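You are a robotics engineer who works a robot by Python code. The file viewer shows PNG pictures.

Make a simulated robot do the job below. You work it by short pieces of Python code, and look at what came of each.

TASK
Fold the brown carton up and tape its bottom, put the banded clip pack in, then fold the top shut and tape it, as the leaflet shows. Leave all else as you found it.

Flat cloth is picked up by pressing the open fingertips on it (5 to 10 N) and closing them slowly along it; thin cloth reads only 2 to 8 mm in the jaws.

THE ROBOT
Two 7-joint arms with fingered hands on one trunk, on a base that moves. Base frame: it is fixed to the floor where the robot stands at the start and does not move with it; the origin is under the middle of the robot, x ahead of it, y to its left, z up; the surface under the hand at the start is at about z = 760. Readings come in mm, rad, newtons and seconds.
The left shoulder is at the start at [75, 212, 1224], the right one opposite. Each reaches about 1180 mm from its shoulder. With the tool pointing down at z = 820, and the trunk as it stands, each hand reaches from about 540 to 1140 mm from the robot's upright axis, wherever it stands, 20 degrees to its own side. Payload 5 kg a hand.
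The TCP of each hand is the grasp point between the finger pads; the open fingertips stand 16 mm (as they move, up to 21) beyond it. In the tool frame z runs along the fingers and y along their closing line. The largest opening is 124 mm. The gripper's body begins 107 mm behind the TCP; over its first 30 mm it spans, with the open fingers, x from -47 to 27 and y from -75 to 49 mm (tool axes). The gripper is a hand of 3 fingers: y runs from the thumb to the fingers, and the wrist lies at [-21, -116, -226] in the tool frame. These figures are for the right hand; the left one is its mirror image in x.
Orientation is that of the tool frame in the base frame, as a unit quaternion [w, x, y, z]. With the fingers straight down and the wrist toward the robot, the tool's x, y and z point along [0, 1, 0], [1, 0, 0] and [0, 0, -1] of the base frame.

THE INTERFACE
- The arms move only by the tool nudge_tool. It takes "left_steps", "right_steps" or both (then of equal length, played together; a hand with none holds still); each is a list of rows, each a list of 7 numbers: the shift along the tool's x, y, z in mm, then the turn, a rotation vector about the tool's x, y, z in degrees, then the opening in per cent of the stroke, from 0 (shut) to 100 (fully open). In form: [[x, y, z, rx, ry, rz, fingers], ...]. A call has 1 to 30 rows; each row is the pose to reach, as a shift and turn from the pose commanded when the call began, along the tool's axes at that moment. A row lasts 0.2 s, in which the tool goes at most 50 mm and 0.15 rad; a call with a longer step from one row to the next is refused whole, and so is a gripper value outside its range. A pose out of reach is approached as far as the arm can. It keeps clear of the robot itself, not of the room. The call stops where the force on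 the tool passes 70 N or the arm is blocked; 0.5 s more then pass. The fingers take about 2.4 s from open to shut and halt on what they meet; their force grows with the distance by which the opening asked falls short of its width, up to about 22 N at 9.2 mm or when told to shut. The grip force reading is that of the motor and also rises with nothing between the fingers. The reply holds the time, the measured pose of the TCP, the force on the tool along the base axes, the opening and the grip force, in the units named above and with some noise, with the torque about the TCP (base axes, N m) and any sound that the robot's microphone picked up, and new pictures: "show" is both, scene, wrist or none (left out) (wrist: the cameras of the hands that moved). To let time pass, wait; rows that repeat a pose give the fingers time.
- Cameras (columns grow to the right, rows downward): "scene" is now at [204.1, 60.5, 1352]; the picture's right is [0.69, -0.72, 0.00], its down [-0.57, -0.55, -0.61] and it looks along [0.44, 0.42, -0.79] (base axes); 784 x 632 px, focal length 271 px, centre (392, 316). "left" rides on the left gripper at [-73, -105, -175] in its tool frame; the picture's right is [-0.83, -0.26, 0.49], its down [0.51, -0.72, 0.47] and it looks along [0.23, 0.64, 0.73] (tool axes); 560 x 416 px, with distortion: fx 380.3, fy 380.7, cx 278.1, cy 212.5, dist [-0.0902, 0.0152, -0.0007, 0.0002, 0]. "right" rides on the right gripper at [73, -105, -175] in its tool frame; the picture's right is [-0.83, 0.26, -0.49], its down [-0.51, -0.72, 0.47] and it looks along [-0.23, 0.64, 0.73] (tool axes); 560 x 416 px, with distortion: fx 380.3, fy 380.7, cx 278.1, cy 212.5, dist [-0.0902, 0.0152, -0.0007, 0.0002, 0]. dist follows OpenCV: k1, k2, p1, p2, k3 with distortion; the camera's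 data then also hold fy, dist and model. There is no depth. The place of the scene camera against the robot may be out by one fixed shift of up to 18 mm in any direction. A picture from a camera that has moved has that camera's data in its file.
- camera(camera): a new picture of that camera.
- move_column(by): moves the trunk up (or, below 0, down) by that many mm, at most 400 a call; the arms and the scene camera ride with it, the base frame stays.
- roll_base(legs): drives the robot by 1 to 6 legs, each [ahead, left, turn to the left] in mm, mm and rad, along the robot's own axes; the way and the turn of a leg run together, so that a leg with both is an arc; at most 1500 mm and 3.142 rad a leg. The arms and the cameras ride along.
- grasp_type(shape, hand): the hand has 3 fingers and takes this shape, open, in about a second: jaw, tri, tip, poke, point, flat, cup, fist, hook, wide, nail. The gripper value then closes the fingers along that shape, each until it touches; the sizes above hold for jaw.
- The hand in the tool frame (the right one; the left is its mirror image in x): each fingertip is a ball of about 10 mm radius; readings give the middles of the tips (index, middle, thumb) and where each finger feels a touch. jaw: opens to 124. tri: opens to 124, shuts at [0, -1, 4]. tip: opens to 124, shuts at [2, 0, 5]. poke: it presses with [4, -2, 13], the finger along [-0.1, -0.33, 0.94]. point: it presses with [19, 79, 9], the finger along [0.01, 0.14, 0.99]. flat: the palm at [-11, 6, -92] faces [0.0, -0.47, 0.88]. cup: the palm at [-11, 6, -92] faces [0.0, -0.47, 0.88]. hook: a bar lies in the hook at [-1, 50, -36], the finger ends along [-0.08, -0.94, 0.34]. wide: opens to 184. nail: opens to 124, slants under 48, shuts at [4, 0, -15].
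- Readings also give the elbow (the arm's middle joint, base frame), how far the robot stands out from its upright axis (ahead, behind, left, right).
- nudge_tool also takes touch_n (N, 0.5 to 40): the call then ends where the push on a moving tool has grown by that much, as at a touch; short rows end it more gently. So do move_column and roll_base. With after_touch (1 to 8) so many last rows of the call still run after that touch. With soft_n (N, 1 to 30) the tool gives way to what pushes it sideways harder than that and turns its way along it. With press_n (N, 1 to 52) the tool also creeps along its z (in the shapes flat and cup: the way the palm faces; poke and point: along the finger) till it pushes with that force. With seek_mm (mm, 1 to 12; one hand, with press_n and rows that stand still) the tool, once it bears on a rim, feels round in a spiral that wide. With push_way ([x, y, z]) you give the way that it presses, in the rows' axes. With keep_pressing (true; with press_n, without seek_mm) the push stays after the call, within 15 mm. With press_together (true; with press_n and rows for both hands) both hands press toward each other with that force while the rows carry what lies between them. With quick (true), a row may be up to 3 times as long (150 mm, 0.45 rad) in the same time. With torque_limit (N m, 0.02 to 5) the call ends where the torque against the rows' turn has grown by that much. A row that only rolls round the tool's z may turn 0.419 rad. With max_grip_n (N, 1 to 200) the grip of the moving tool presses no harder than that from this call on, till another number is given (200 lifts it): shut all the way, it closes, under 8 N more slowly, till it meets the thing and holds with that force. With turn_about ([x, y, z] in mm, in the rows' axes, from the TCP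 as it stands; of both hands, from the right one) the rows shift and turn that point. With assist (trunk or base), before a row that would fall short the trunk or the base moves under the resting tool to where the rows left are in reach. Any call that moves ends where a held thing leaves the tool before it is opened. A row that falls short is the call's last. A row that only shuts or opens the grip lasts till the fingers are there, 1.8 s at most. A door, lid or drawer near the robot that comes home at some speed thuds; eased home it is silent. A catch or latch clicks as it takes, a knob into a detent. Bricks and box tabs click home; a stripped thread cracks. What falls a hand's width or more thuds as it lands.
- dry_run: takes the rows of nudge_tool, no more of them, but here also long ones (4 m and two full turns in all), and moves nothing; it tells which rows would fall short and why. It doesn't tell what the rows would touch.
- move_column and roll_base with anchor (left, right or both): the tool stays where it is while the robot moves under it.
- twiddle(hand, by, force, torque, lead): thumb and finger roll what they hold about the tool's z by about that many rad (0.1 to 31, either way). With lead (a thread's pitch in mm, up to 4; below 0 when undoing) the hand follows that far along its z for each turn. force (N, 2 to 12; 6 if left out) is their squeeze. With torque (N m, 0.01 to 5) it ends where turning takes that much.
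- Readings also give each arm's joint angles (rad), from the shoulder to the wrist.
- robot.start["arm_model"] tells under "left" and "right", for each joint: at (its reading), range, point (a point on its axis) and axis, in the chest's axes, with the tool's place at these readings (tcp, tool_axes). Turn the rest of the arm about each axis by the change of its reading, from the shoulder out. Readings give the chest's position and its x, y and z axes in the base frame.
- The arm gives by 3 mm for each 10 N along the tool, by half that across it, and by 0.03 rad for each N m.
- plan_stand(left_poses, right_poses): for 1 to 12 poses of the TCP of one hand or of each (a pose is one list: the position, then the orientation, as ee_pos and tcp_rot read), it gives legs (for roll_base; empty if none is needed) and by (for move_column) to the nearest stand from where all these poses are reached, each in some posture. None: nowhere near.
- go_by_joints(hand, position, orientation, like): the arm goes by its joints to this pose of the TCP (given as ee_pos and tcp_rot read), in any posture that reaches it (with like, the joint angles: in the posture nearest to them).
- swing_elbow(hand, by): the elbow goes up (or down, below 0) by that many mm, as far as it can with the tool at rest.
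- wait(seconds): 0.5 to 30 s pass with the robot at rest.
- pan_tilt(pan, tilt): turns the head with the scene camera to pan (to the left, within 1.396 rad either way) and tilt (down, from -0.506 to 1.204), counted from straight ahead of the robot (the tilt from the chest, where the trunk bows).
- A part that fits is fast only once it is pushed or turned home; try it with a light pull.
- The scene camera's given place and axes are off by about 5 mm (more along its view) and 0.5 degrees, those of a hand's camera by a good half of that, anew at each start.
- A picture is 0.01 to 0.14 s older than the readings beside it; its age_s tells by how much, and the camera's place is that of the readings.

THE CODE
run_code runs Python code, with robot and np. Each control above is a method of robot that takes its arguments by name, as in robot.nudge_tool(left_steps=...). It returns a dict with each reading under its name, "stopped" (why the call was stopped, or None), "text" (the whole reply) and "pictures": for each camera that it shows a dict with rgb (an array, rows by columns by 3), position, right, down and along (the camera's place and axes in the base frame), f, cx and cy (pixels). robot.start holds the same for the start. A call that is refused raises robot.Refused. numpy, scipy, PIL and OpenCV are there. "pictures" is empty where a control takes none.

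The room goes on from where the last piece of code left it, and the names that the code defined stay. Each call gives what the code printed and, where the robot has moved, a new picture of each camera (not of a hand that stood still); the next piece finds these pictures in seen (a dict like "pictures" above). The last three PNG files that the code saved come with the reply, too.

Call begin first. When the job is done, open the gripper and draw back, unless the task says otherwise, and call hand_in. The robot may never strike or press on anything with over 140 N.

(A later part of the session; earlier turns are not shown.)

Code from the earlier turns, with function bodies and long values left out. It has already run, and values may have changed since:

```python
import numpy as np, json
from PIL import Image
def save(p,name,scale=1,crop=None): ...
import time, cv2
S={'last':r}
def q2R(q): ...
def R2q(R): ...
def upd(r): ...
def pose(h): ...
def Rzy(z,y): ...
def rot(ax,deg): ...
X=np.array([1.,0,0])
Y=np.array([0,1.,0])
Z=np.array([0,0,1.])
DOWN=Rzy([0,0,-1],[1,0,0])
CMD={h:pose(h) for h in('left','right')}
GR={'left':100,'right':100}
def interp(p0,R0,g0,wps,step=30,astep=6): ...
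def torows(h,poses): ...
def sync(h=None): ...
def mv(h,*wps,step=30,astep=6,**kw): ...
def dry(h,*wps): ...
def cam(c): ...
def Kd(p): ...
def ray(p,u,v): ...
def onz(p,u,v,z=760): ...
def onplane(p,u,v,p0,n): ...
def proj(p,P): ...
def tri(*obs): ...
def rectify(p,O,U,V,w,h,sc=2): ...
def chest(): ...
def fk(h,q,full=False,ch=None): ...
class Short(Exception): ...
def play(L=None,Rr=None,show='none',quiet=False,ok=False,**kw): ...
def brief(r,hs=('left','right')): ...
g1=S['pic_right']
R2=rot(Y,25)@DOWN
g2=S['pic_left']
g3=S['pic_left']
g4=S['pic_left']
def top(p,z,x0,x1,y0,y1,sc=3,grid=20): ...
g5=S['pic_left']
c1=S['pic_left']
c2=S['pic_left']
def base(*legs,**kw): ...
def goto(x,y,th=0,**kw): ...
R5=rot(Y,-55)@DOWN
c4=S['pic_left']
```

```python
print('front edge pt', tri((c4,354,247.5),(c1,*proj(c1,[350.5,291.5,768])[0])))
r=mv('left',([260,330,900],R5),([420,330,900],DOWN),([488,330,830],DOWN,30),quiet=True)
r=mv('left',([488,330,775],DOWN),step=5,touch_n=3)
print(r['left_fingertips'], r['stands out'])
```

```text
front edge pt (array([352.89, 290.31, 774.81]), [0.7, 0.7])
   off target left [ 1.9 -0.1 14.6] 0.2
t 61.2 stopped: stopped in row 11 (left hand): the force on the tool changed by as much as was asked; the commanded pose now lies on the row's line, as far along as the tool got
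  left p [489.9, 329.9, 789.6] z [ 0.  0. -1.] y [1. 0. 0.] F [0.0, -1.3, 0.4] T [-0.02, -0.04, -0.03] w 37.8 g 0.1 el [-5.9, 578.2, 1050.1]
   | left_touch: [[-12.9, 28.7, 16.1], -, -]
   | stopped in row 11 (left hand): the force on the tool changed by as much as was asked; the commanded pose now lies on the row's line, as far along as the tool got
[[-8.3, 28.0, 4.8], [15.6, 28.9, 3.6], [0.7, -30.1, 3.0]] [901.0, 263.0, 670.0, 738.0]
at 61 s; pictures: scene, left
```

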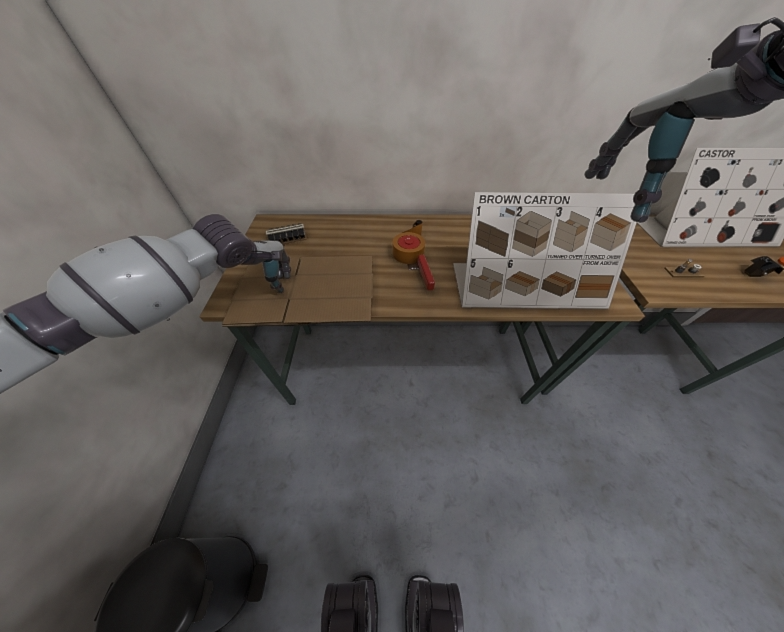

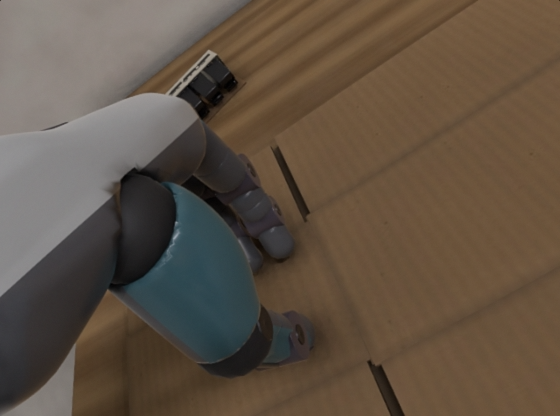

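```python
def hold(h,n=3,**kw):
    p,R=CMD[h]; return play(**{('L' if h=='left' else 'Rr'):[(p,R,GR[h])]*n},quiet=True,**kw)
def stepF(h,p,R=None,g=None,n=3,**kw):
    R=CMD[h][1] if R is None else R; g=GR[h] if g is None else g
    s=interp(*CMD[h],GR[h],[(p,R,g)],15,4); s+= [s[-1]]*n
    r=play(**{('L' if h=='left' else 'Rr'):s},quiet=True,**kw)
    ex=[l for l in r['text'].split('\n') if 'mean' in l or 'touch' in l or 'sound' in l or 'heard' in l]
    print(np.array(r[h+'_ee_pos']),r[h+'_contact_force'],'w',r[h+'_width'],'g',r[h+'_grip_force'],*ex)
    return r
for z in (788,786.5,785,783.5,782):
    r=stepF('left',[490,330,z])
    if r['left_contact_force'][2]>9: break
```

```text
[489.5 329.6 789.8] [-0.5, -0.5, 3.4] w 38.8 g 0.0 left_mean force: [-0.25, 0.0, 2.76] left_touch: [[-14.1, 28.7, 16.0], -, [-6.5, -34.7, 16.5]] right_mean force: [-0.02, -0.14, 0.06]
[489.8 329.3 790.1] [-0.6, 0.5, 5.6] w 37.6 g 0.1 left_mean force: [-0.61, 0.27, 4.22] left_touch: [[-14.3, 29.3, 16.6], -, -] right_mean force: [0.08, 0.03, -0.32]
[490.2 330.2 788.6] [-1.0, 0.9, 6.4] w 38.6 g 0.1 left_mean force: [-0.9, 0.35, 6.79] left_touch: [[-13.2, 29.2, 16.8], -, [-4.2, -33.7, 16.3]] right_mean force: [0.09, 0.0, -0.08]
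[489.2 330.2 788.1] [-1.4, 0.3, 9.4] w 36.7 g 2.0 left_mean force: [-1.45, 0.76, 8.63] left_touch: [[-13.3, 26.1, 16.0], -, [-5.1, -32.0, 15.8]] right_mean force: [-0.19, -0.04, 0.13]
at 65 s; pictures: scene
```

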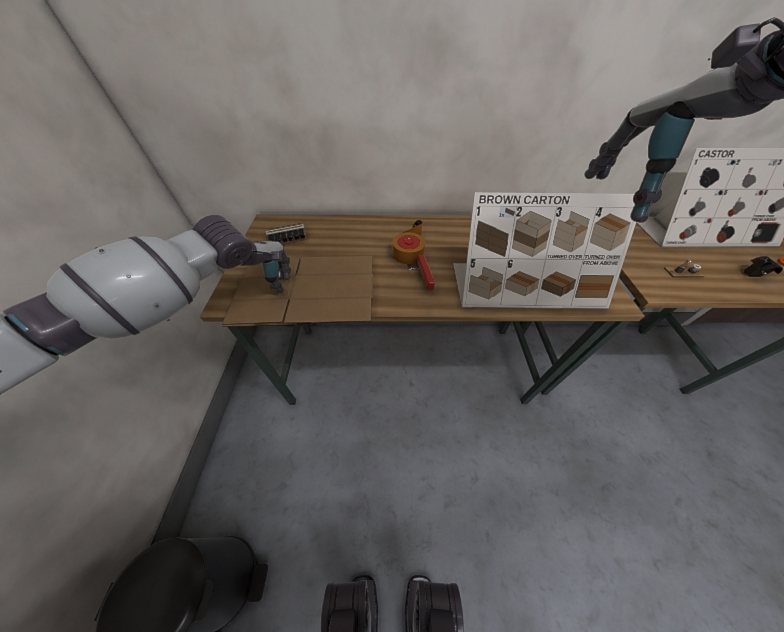

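```python
def mF(r,h):
    return np.array(r.get(h+'_mean force',r[h+'_contact_force']))
def stepF(h,p,R=None,g=None,n=3,**kw):
    R=CMD[h][1] if R is None else R; g=GR[h] if g is None else g
    s=interp(*CMD[h],GR[h],[(p,R,g)],15,4); s+= [s[-1]]*n
    r=play(**{('L' if h=='left' else 'Rr'):s},quiet=True,**kw)
    o='right' if h=='left' else 'left'
    ex=[l for l in r['text'].split('\n') if 'touch' in l or 'sound' in l or 'heard' in l or 'reach' in l]
    print(np.array(r[h+'_ee_pos']),'F',mF(r,h),'T',r[h+'_wrist_torque'],'w',r[h+'_width'],'g',r[h+'_grip_force'],'| oF',mF(r,o),*ex)
    return r
r=stepF('left',[480,330,783]); r=stepF('left',[468,330,783]); r=stepF('left',[470,330,783])
FWD=Rzy([1,0,0],[0,0,1])
R6=rot(Y,-70)@DOWN
dry('right',([300,-150,1000],DOWN),([280,0,900],rot(Y,-40)@DOWN),([260,130,790],R6))
r=mv('right',([330,-250,1080],DOWN),([310,-100,980],DOWN),([280,0,900],rot(Y,-40)@DOWN),([260,130,790],R6),show='wrist')
pr=S['pic_right']
Image.fromarray(rectify(pr,[333,480,800],-Y,-Z,440,70,3)).save('b.png')
```

```text
[480.6 330.4 788.9] F [2.47 0.43 7.65] T [-0.08, -0.2, 0.05] w 37.6 g 0.6 | oF [-0.03 -0.31  0.06] left_touch: [[-14.0, 31.3, 16.0], -, [-5.3, -31.8, 15.8]]
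[468.8 331.3 789.6] F [2.47 0.38 7.61] T [-0.08, -0.25, 0.04] w 37.9 g 1.7 | oF [0.26 0.01 0.06] left_touch: [[-14.2, 31.7, 16.1], -, [-5.0, -32.1, 15.4]]
[471.6 330.8 789.9] F [1.04 0.51 9.79] T [-0.12, -0.14, -0.01] w 37.8 g 1.1 | oF [-0.13 -0.03  0.01] left_touch: [[-14.1, 29.5, 16.1], -, [-4.6, -33.0, 16.0]]
every row is in reach
right fingertips at the last pose, as now bent (base frame): [[289.0, 139.0, 855.0], [291.0, 114.0, 856.0], [239.0, 129.0, 722.0]]
t 73.7 stopped: None
  right p [260.7, 129.0, 789.1] z [ 0.94  0.   -0.34] y [ 0.34 -0.    0.94] F [0.5, -0.8, -0.7] T [0.02, -0.02, -0.01] w 123.8 g 0.1 el [22.7, -325.4, 856.5]
   | left_touch: [[-13.0, 30.4, 15.9], -, [-5.0, -31.3, 15.9]]
at 74 s; pictures: scene, right, left, b.png
```

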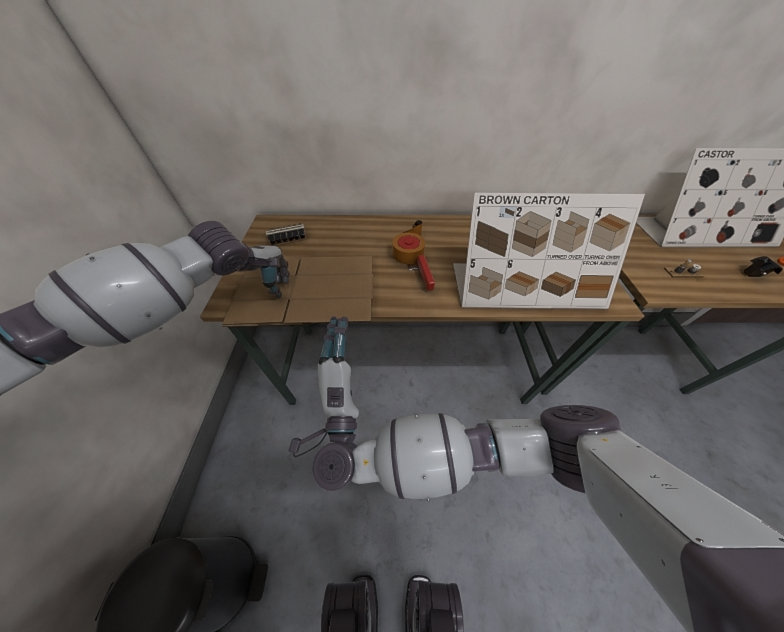

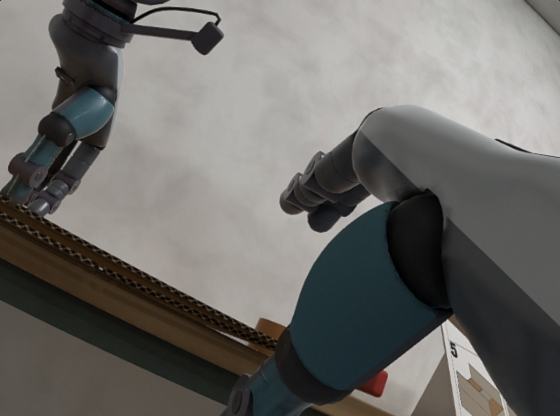

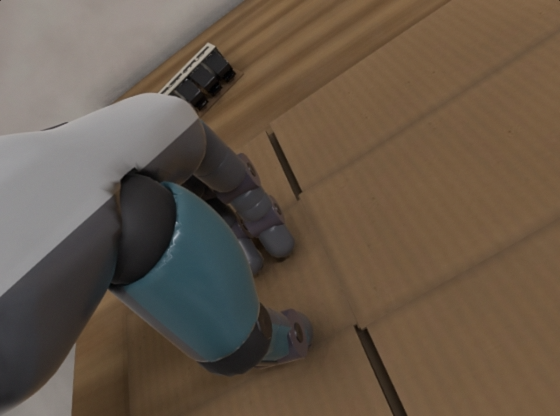

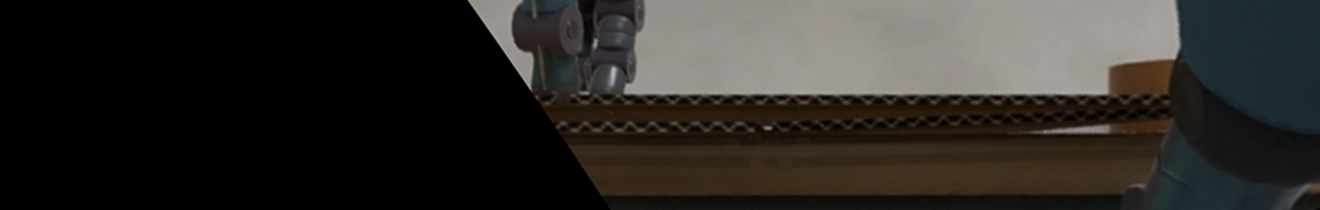

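```python
r=stepF('left',[470,330,795]); r=stepF('left',[492,330,795]); r=stepF('left',[492,330,780])
r=mv('right',([300,150,772],R6,25),quiet=True); hold('right',5)
def tips(h):
    p,R=pose(h); return np.array([p+R@np.array(t) for t in S['last'][h+'_fingertips']])
print(tips('right'))
r=mv('right',([345,150,772],None),quiet=True)
r=mv('right',([380,150,772],None),step=4,touch_n=2.5)
print(tips('right'))
```

```text
[469.2 330.4 796. ] F [-0.36  0.05  0.18] T [-0.01, 0.01, -0.01] w 36.0 g 0.1 | oF [ 0.14 -0.2   0.01]
[491.4 329.6 794.7] F [ 0.63 -0.19  0.52] T [0.0, -0.02, 0.04] w 36.0 g 0.0 | oF [-0.28 -0.07  0.09]
[494.2 330.5 787.5] F [-0.88  1.4  14.44] T [-0.05, 0.2, -0.05] w 37.9 g 0.1 | oF [ 0.14 -0.25 -0.16] left_touch: [[-13.2, 27.5, 15.6], -, [-4.3, -33.1, 16.0]]
[[314.44 156.76 792.36]
 [314.87 132.86 793.09]
 [296.32 148.29 747.2 ]]
   off target right [-5.9  0.9  0. ] 0.3
t 83.3 stopped: stopped in row 9 (right hand): the force on the tool changed by as much as was asked; the commanded pose now lies on the row's line, as far along as the tool got
  right p [374.1, 150.9, 772.0] z [ 0.94  0.01 -0.34] y [ 0.34 -0.    0.94] F [-2.5, 0.2, -0.4] T [0.01, 0.07, 0.03] w 30.6 g 0.0 el [56.4, -286.5, 875.6]
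   | left_touch: [[-14.2, 29.5, 17.3], -, -]
   | right_touch: [-, -, [3.7, -29.9, 16.1]]
   | stopped in row 9 (right hand): the force on the tool changed by as much as was asked; the commanded pose now lies on the row's line, as far along as the tool got
[[386.89 158.91 793.64]
 [386.92 135.51 793.29]
 [368.81 151.05 745.09]]
at 83 s; pictures: scene, right, left
```

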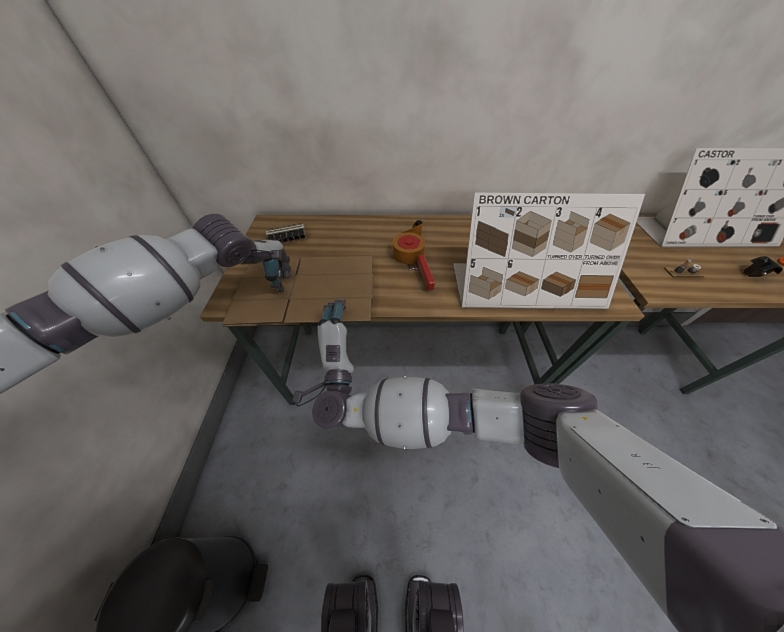

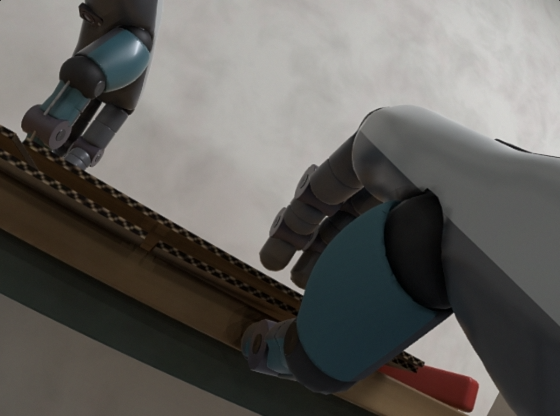

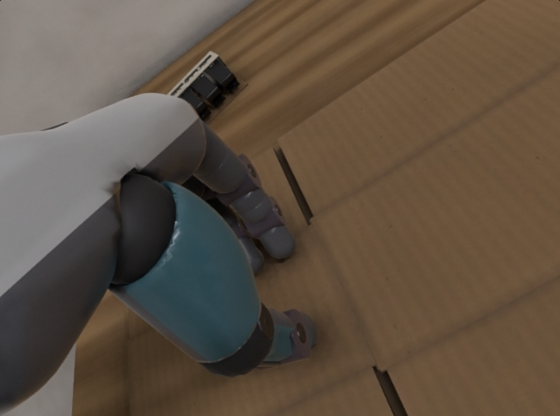

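```python
for x,z in ((371,776),(371,780),(371,785),(371,790),(372,797),(374,805),(378,815)):
    r=stepF('right',[x,150,z])
    if abs(mF(r,'right')[2])>5: break
pr=cam('right')
Image.fromarray(rectify(pr,[356,480,840],-Y,-Z,440,110,3)).save('b.png')
```

```text
[369.7 149.7 777.1] F [-0.17 -0.06  0.26] T [0.01, 0.0, 0.0] w 30.7 g 0.0 | oF [0.4  0.04 3.2 ] left_touch: [[-12.5, 29.0, 15.9], -, -]
[371.8 150.5 780.9] F [ 0.48  0.16 -1.11] T [0.03, -0.01, 0.0] w 32.9 g 0.0 | oF [-0.18 -0.2   3.41] left_touch: [[-13.9, 29.6, 16.6], -, [-5.6, -34.4, 16.1]] right_touch: [-, -, [0.2, -18.2, -1.2]]
[369.7 149.6 785.1] F [ 0.1   0.16 -2.05] T [-0.01, -0.01, -0.02] w 31.1 g 0.1 | oF [0.03 0.03 4.91] left_touch: [[-14.6, 30.0, 16.0], -, [-4.1, -34.0, 16.0]] right_touch: [-, -, [1.3, -17.3, 1.3]]
[370.5 150.1 789. ] F [-0.05 -0.35 -3.49] T [0.01, -0.02, -0.01] w 32.0 g 0.0 | oF [0.31 0.74 5.99] left_touch: [-, -, [-5.3, -34.8, 16.7]] right_touch: [-, -, [-0.1, -18.9, 0.7]]
[371.4 149.8 796.1] F [ 0.21  0.3  -4.68] T [-0.03, -0.02, -0.03] w 31.6 g 0.0 | oF [-0.02  0.26  8.28] left_touch: [-, -, [-4.8, -34.4, 16.5]] right_touch: [-, -, [0.2, -18.5, 1.9]]
[373.9 150.7 806.2] F [-0.4  -0.29 -6.33] T [-0.04, -0.01, -0.04] w 30.3 g 0.0 | oF [ 0.44  1.05 12.43] left_touch: [-, -, [-5.1, -32.9, 16.1]] right_touch: [-, -, [0.3, -19.8, 2.3]]
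at 91 s; pictures: scene, right, left, b.png
```

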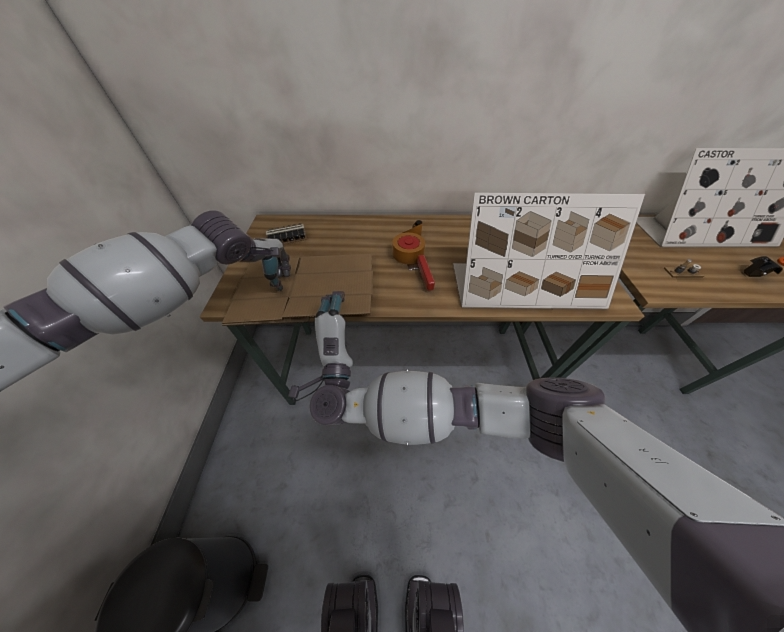

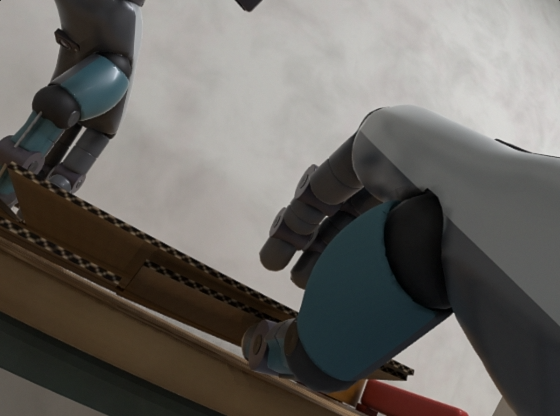

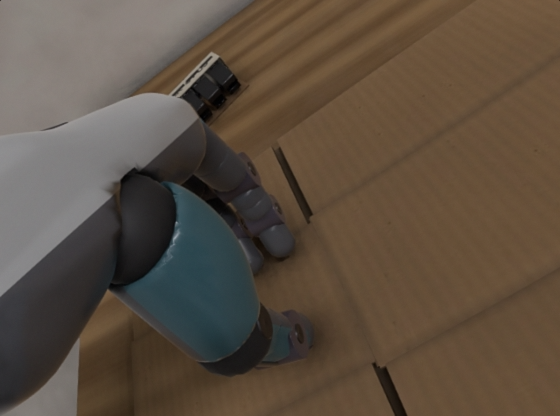

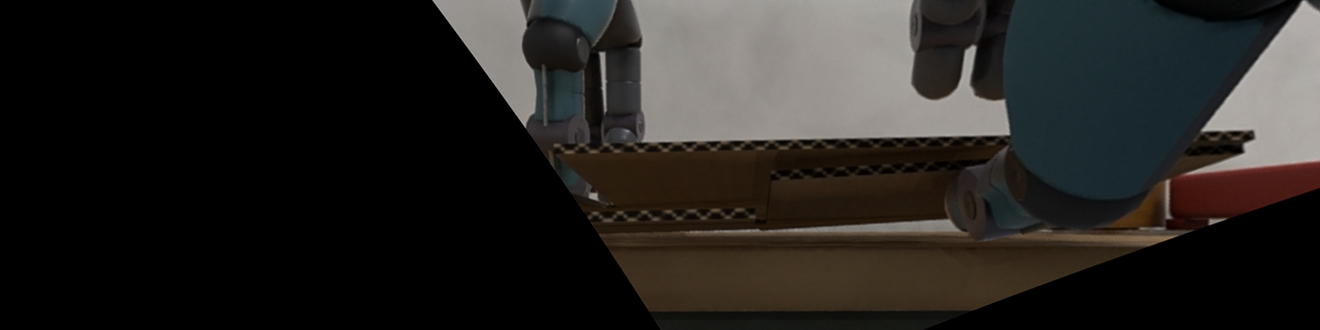

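```python
r=hold('left',6,press_n=20,keep_pressing=True); brief(r)
H0=np.array([442,0,766.])
def arcpose(ang,rad,y,tilt0=20):
    # thumb ball centre under flap
    a=np.radians(ang); d=np.array([-np.cos(a),0,np.sin(a)]); n=np.array([np.sin(a),0,np.cos(a)])
    R=rot(Y,-90+max(tilt0,ang*0.8))@DOWN
    c=H0+d*rad-n*13+Y*y
    return c-R@np.array([0,-27,3.]),R
for a in (22,28,35,45,55):
    p,R=arcpose(a,70,150); r=stepF('right',p,R)
    if np.linalg.norm(mF(r,'right'))>11: break
pr=cam('right')
```

```text
t 92.3 stopped: None
  left p [495.1, 331.8, 792.7] z [-0.01 -0.01 -1.  ] y [ 1.    0.   -0.01] F [0.6, 2.2, 20.5] T [-0.06, 0.67, -0.04] w 37.6 g 0.0 el [-0.5, 571.2, 1053.1]
  right p [373.7, 150.6, 805.8] z [ 0.94  0.01 -0.34] y [ 0.34 -0.    0.94] F [-1.0, -0.8, -10.2] T [0.02, -0.05, 0.0] w 31.4 g 0.1 el [62.4, -299.7, 884.1]
   | left_mean force: [0.79, 1.31, 18.5]
   | left_still pressing with: 20
   | left_touch: [-, -, [-4.2, -33.3, 15.6]]
   | right_mean force: [-0.52, -0.87, -9.0]
   | right_touch: [-, -, [1.0, -19.9, 1.9]]
[378.3 149.2 806.7] F [ -1.82  -2.22 -10.5 ] T [-0.04, 0.04, 0.03] w 30.1 g 0.0 | oF [ 2.16  1.35 21.37] left_touch: [-, -, [-5.2, -31.0, 16.0]] right_touch: [-, -, [0.1, -18.7, 1.5]]
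[379.3 149.5 813.9] F [ -3.1   -3.68 -10.8 ] T [-0.08, -0.01, 0.04] w 31.6 g 0.0 | oF [ 3.81  2.07 22.72] left_touch: [-, -, [-4.8, -33.1, 15.8]] right_touch: [-, -, [0.0, -18.2, 2.1]]
at 95 s; pictures: scene, right, left
```

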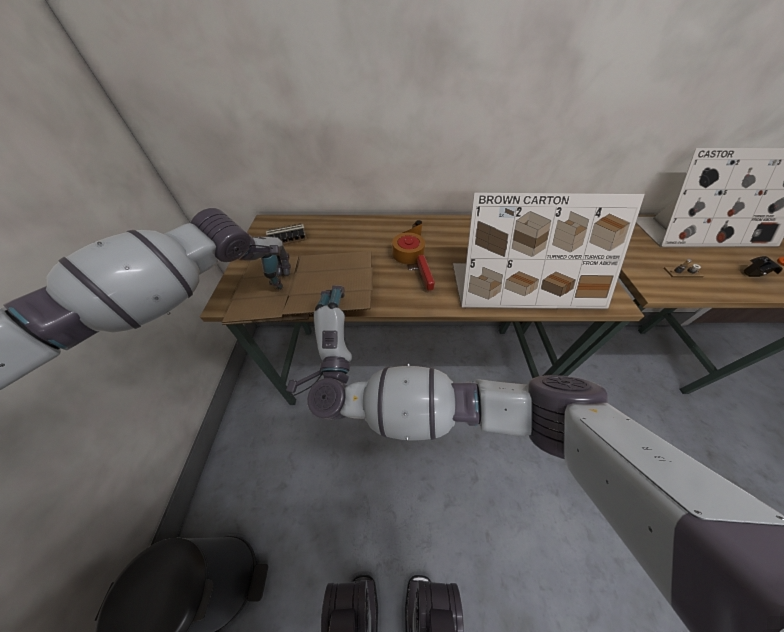

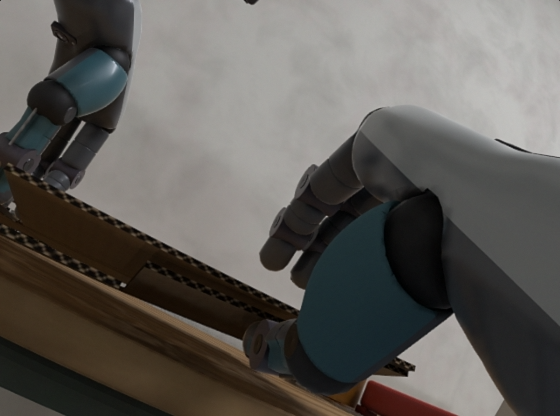

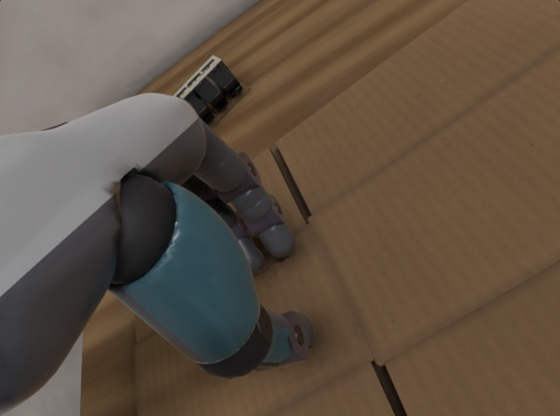

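```python
for x,z in ((374,803),(372,795),(371,788),(371,782),(370,775)):
    r=stepF('right',[x,150,z],R6)
pr=cam('right')
Image.fromarray(rectify(pr,[356,480,840],-Y,-Z,440,110,3)).save('b.png')
```

```text
[372.4 150.2 802.9] F [-3.15 -2.62 -8.46] T [-0.04, -0.02, -0.01] w 29.2 g 0.0 | oF [ 4.49  1.29 17.14] left_touch: [-, -, [-4.8, -35.3, 16.6]] right_touch: [-, -, [0.9, -17.0, 2.8]]
[371.6 150.5 794.6] F [-1.    0.29 -7.35] T [0.02, -0.05, -0.02] w 31.2 g 0.1 | oF [ 2.63  1.64 16.59] left_touch: [[-14.1, 28.9, 15.9], -, [-4.4, -35.6, 16.4]] right_touch: [-, -, [1.5, -19.5, 2.1]]
[371.  149.2 788.4] F [ 0.29  1.16 -5.06] T [0.0, -0.03, 0.0] w 30.5 g 0.0 | oF [ 0.1   1.2  18.93] left_touch: [[-14.0, 29.4, 15.5], -, [-6.2, -35.1, 15.3]] right_touch: [-, -, [-0.1, -15.1, 1.0]]
[371.6 150.5 782.4] F [-0.33  0.04 -1.09] T [-0.01, -0.06, -0.01] w 31.8 g 0.0 | oF [-1.83  2.99 19.29] left_touch: [[-12.9, 30.3, 15.8], -, [-5.3, -36.2, 15.6]] right_touch: [-, -, [0.0, -17.0, 0.5]]
[370.6 149.6 776.2] F [-0.34 -0.21 -0.04] T [0.02, 0.01, -0.01] w 31.9 g 0.1 | oF [-2.55  2.51 18.42] left_touch: [[-12.8, 30.1, 16.2], -, [-3.9, -35.6, 16.3]]
at 102 s; pictures: scene, right, left, b.png
```

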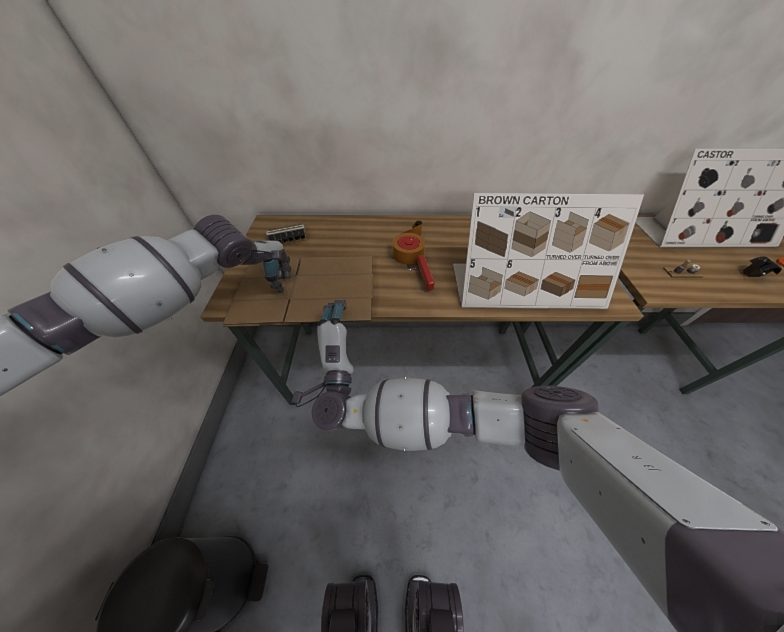

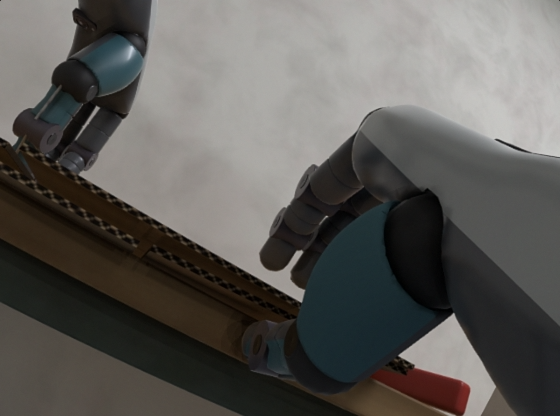

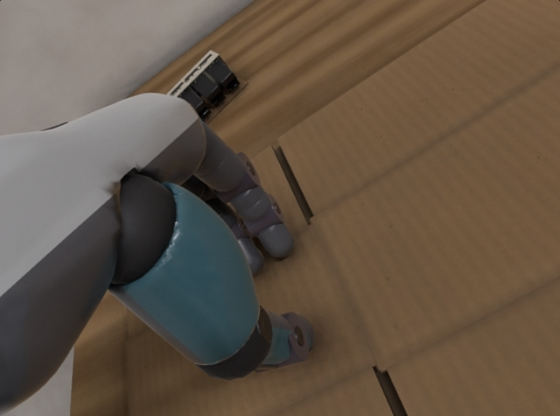

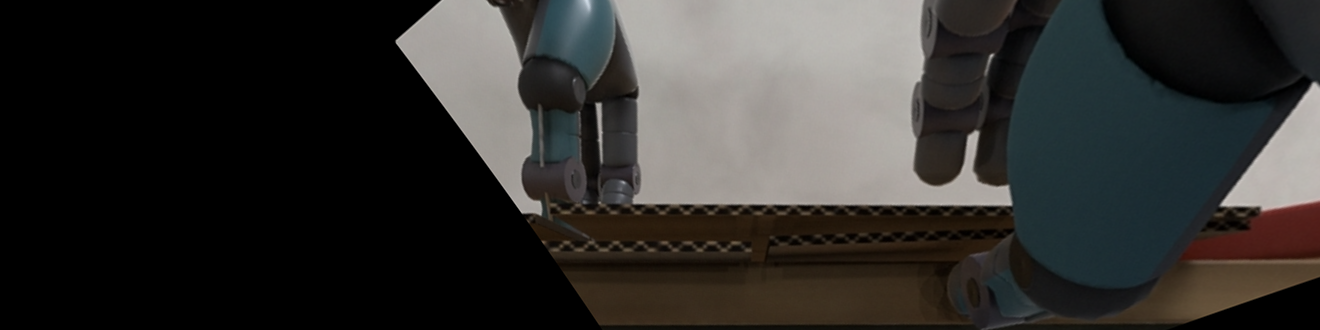

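```python
R7=rot(Z,20)@R6
r=mv('right',([330,170,776],R6),([325,200,790],R7,35),quiet=True); hold('right',5)
th=np.array(S['last']['right_fingertips'][2]); print(th)
def thumb_to(c,R=None,**kw):
    R=CMD['right'][1] if R is None else R
    return np.array(c)-R@th
r=mv('right',(thumb_to([330,198,762.5]),R7),quiet=True); hold('right',3); print(tips('right'))
r=mv('right',(thumb_to([352,198,762.5]),R7),step=2,touch_n=1.5,show='wrist'); print(tips('right'))
save(S['pic_right'],'a.png',4,crop=(100,220,380,416))
```

```text
[ -0.7 -32.6   3.2]
[[351.   214.28 823.08]
 [357.98 192.87 822.66]
 [331.06 198.17 763.29]]
   off target right [-6.71  0.16  0.77] 0.4
t 109.5 stopped: stopped in row 10 (right hand): the force on the tool changed by as much as was asked; the commanded pose now lies on the row's line, as far along as the tool got
  right p [352.7, 201.6, 795.0] z [ 0.88  0.32 -0.35] y [0.32 0.12 0.94] F [-1.0, -0.6, 0.4] T [-0.01, 0.02, -0.02] w 43.9 g 0.0 el [79.0, -321.2, 907.5]
   | left_still pressing with: 20
   | left_touch: [[-12.3, 30.9, 16.6], -, [-4.7, -35.0, 17.4]]
   | right_touch: [-, -, [-3.1, -30.2, 12.4]]
   | stopped in row 10 (right hand): the force on the tool changed by as much as was asked; the commanded pose now lies on the row's line, as far along as the tool got
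[[365.28 214.21 823.03]
 [372.24 192.8  822.63]
 [345.36 199.15 763.64]]
at 110 s; pictures: scene, right, a.png
```

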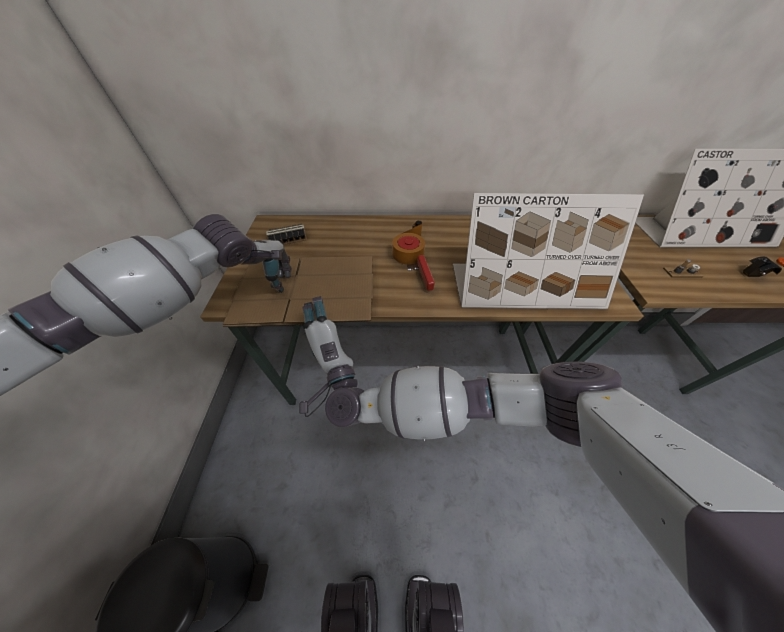

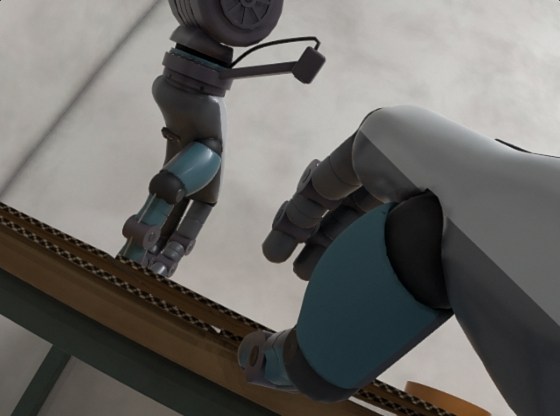

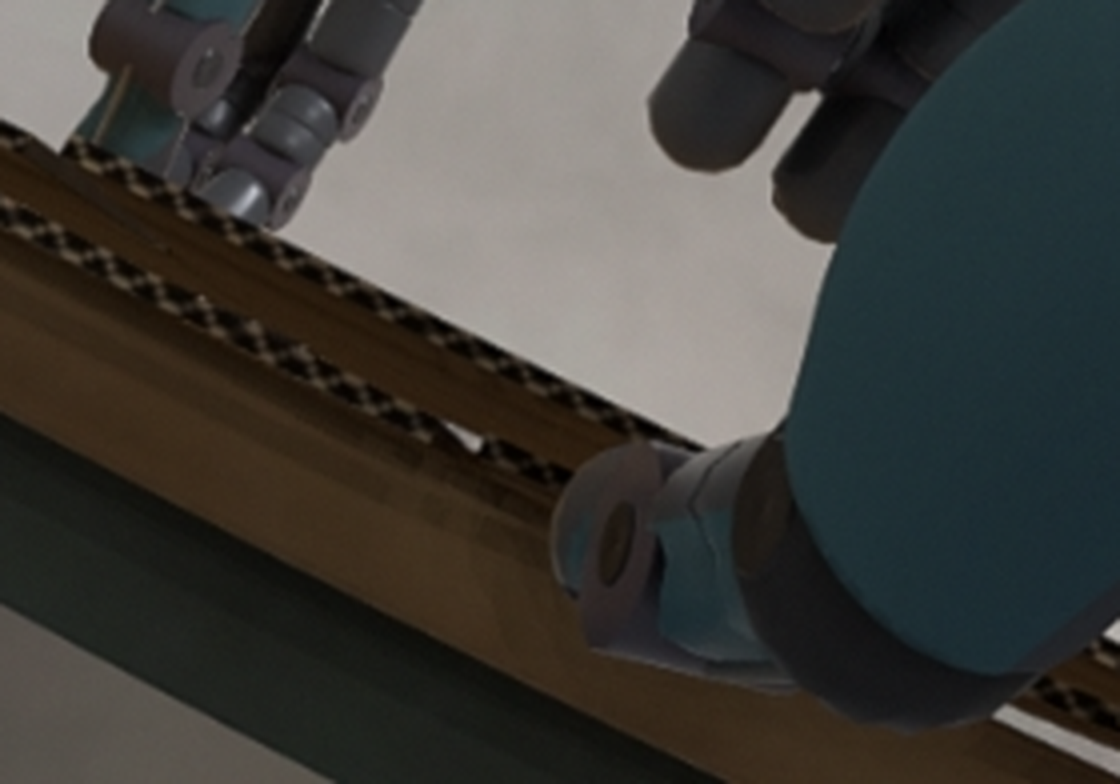

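```python
for c in ([346,198,766],[346.5,198,769],[347.5,198,772],[350,198,775],[354,198,777],[359,198,778.5]):
    r=stepF('right',thumb_to(c),n=2); print('    thumb',tips('right')[2])
    if np.linalg.norm(mF(r,'right'))>8: break
pr=cam('right')
save(pr,'a.png',4,crop=(100,220,380,416))
```

```text
[352.2 201.2 797.2] F [-1.14 -0.8  -1.32] T [0.01, 0.02, 0.0] w 44.0 g 0.1 | oF [ 0.04  1.4  20.4 ] left_touch: [[-14.1, 29.9, 16.5], -, [-4.8, -35.1, 16.3]] right_touch: [-, -, [-2.8, -27.7, 9.1]]
    thumb [344.87 198.33 764.61]
[353.2 200.9 799.3] F [-1.68 -0.38 -2.12] T [-0.02, 0.06, 0.01] w 44.0 g 0.2 | oF [-1.37  0.94 19.96] left_touch: [[-14.0, 28.3, 16.3], -, [-4.0, -35.0, 15.9]] right_touch: [-, -, [-1.6, -26.0, 10.1]]
    thumb [345.97 198.7  766.16]
[354.  201.1 802.9] F [-2.92 -0.28 -2.7 ] T [0.04, 0.07, -0.02] w 44.0 g 0.0 | oF [-1.78  0.76 19.51] left_touch: [[-14.0, 30.0, 16.5], -, [-5.5, -33.5, 16.3]] right_touch: [-, -, [-2.9, -28.6, 10.0]]
    thumb [346.77 198.9  769.76]
[354.3 201.5 805.9] F [-3.4  -1.06 -2.89] T [-0.03, 0.12, -0.03] w 43.3 g 0.1 | oF [-0.72  1.27 19.55] left_touch: [[-14.7, 29.2, 15.8], -, [-4.9, -32.9, 16.1]] right_touch: [-, -, [-3.8, -28.9, 9.8]]
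    thumb [346.98 199.25 772.78]
[358.3 200.  807.3] F [-6.06 -2.85 -2.86] T [-0.07, 0.16, 0.02] w 43.8 g 0.0 | oF [ 1.42  1.   19.42] left_touch: [[-12.5, 29.8, 15.4], -, [-5.8, -31.9, 15.8]] right_touch: [-, -, [-4.5, -30.1, 11.1]]
    thumb [350.31 195.68 775.21]
[361.3 198.4 808.3] F [-8.27 -5.33 -3.18] T [-0.16, 0.32, -0.07] w 43.8 g 0.1 | oF [ 4.89  1.26 19.37] left_touch: [[-13.5, 30.0, 15.6], -, [-4.6, -31.8, 16.3]] right_touch: [-, -, [-4.0, -31.0, 11.0]]
    thumb [353.58 194.17 776.1 ]
at 116 s; pictures: scene, right, a.png
```

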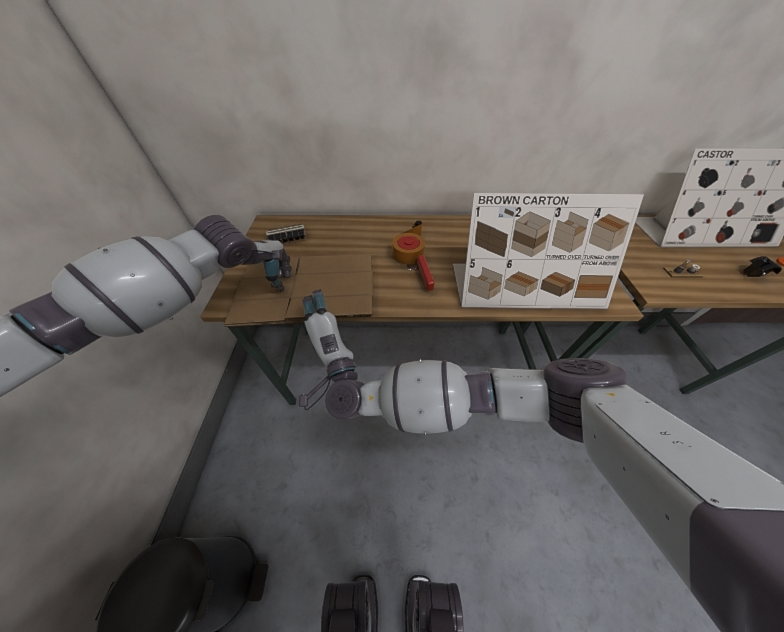

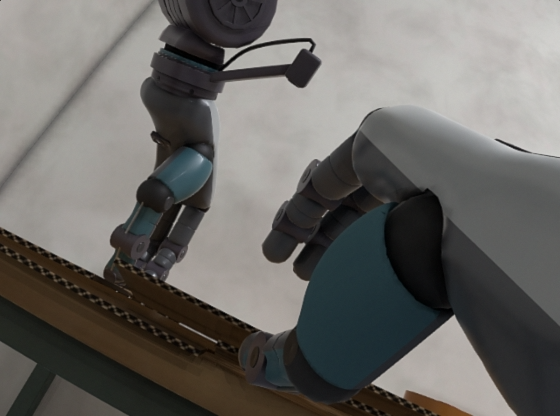

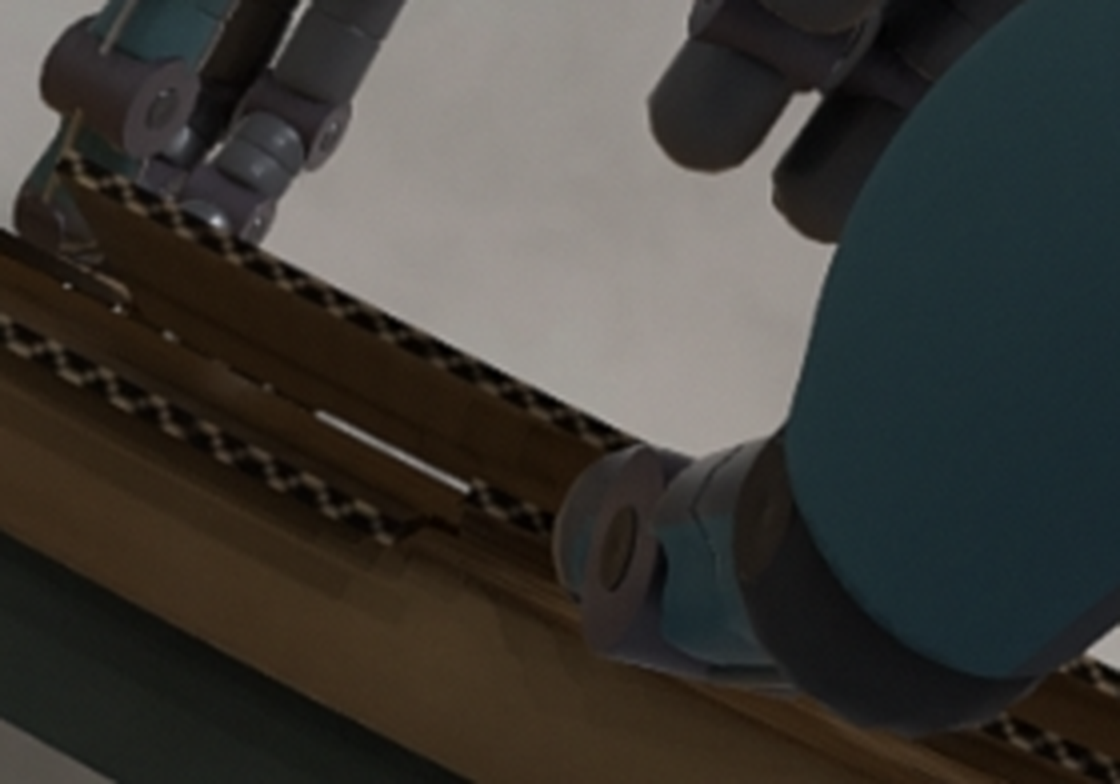

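```python
for x in (356,354,352,351,350,349):
    r=stepF('right',thumb_to([x,196,778.5]),n=2); print('    thumb',tips('right')[2])
    F=mF(r,'right')
    if F[0]>-1.6: break
pr=cam('right')
save(pr,'a.png',4,crop=(100,220,380,416))
```

```text
[362.2 198.6 807.5] F [-4.43 -3.63 -3.09] T [-0.09, 0.16, 0.02] w 41.5 g 0.1 | oF [ 6.43  0.31 21.59] left_touch: [[-13.8, 28.9, 15.3], -, [-4.9, -32.1, 16.3]] right_touch: [-, -, [-2.9, -29.2, 11.6]]
    thumb [353.74 197.32 776.67]
[360.  199.8 809.1] F [-1.5  -2.27 -3.82] T [-0.06, 0.06, -0.01] w 43.2 g 0.0 | oF [ 6.69  0.16 20.96] left_touch: [[-14.2, 27.9, 16.3], -, [-4.9, -33.2, 16.1]] right_touch: [-, -, [-3.4, -27.7, 9.8]]
    thumb [353.6  197.57 778.33]
at 118 s; pictures: scene, a.png
```

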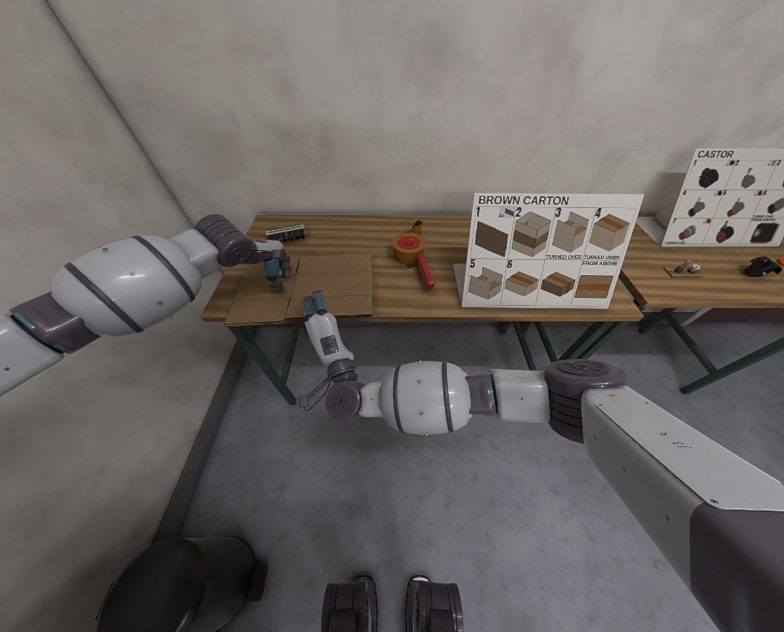

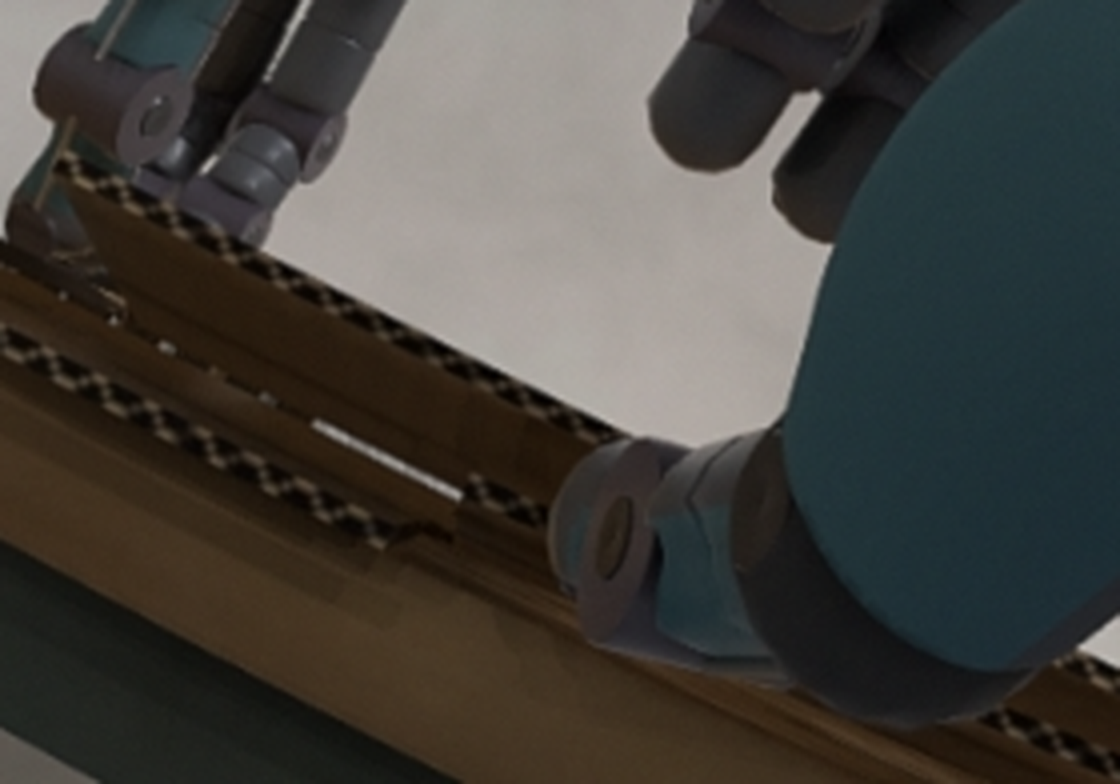

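```python
for x in (353,352,351,350,349):
    r=stepF('right',thumb_to([x,196,778.5]),n=2); print('    thumb',tips('right')[2])
    F=mF(r,'right')
    if F[2]>-3.0: break
pr=cam('right')
save(pr,'a.png',4,crop=(100,220,380,416))
```

```text
[359.6 200.2 809.5] F [-1.57 -1.19 -4.67] T [0.01, 0.04, -0.01] w 43.2 g 0.1 | oF [ 5.63  0.32 20.29] left_touch: [[-13.4, 29.1, 16.3], -, [-5.1, -34.1, 16.0]] right_touch: [-, -, [-4.3, -28.0, 9.9]]
    thumb [352.3  197.8  776.94]
[358.7 198.7 809.8] F [-0.16  0.06 -3.59] T [0.03, 0.03, 0.02] w 43.8 g 0.0 | oF [ 3.07  0.39 21.45] left_touch: [[-12.4, 29.0, 16.3], -, [-4.1, -35.5, 17.4]] right_touch: [-, -, [-3.7, -27.5, 11.4]]
    thumb [352.1  196.05 779.07]
[356.7 197.8 809.1] F [-1.66 -0.23 -1.68] T [0.02, 0.02, 0.0] w 43.2 g 0.0 | oF [ 2.51 -0.39 19.25] left_touch: [[-12.7, 28.6, 16.2], -, [-4.9, -34.7, 16.2]] right_touch: [-, -, [-1.8, -25.0, 9.6]]
    thumb [349.34 194.88 778.98]
at 121 s; pictures: scene, right, a.png
```

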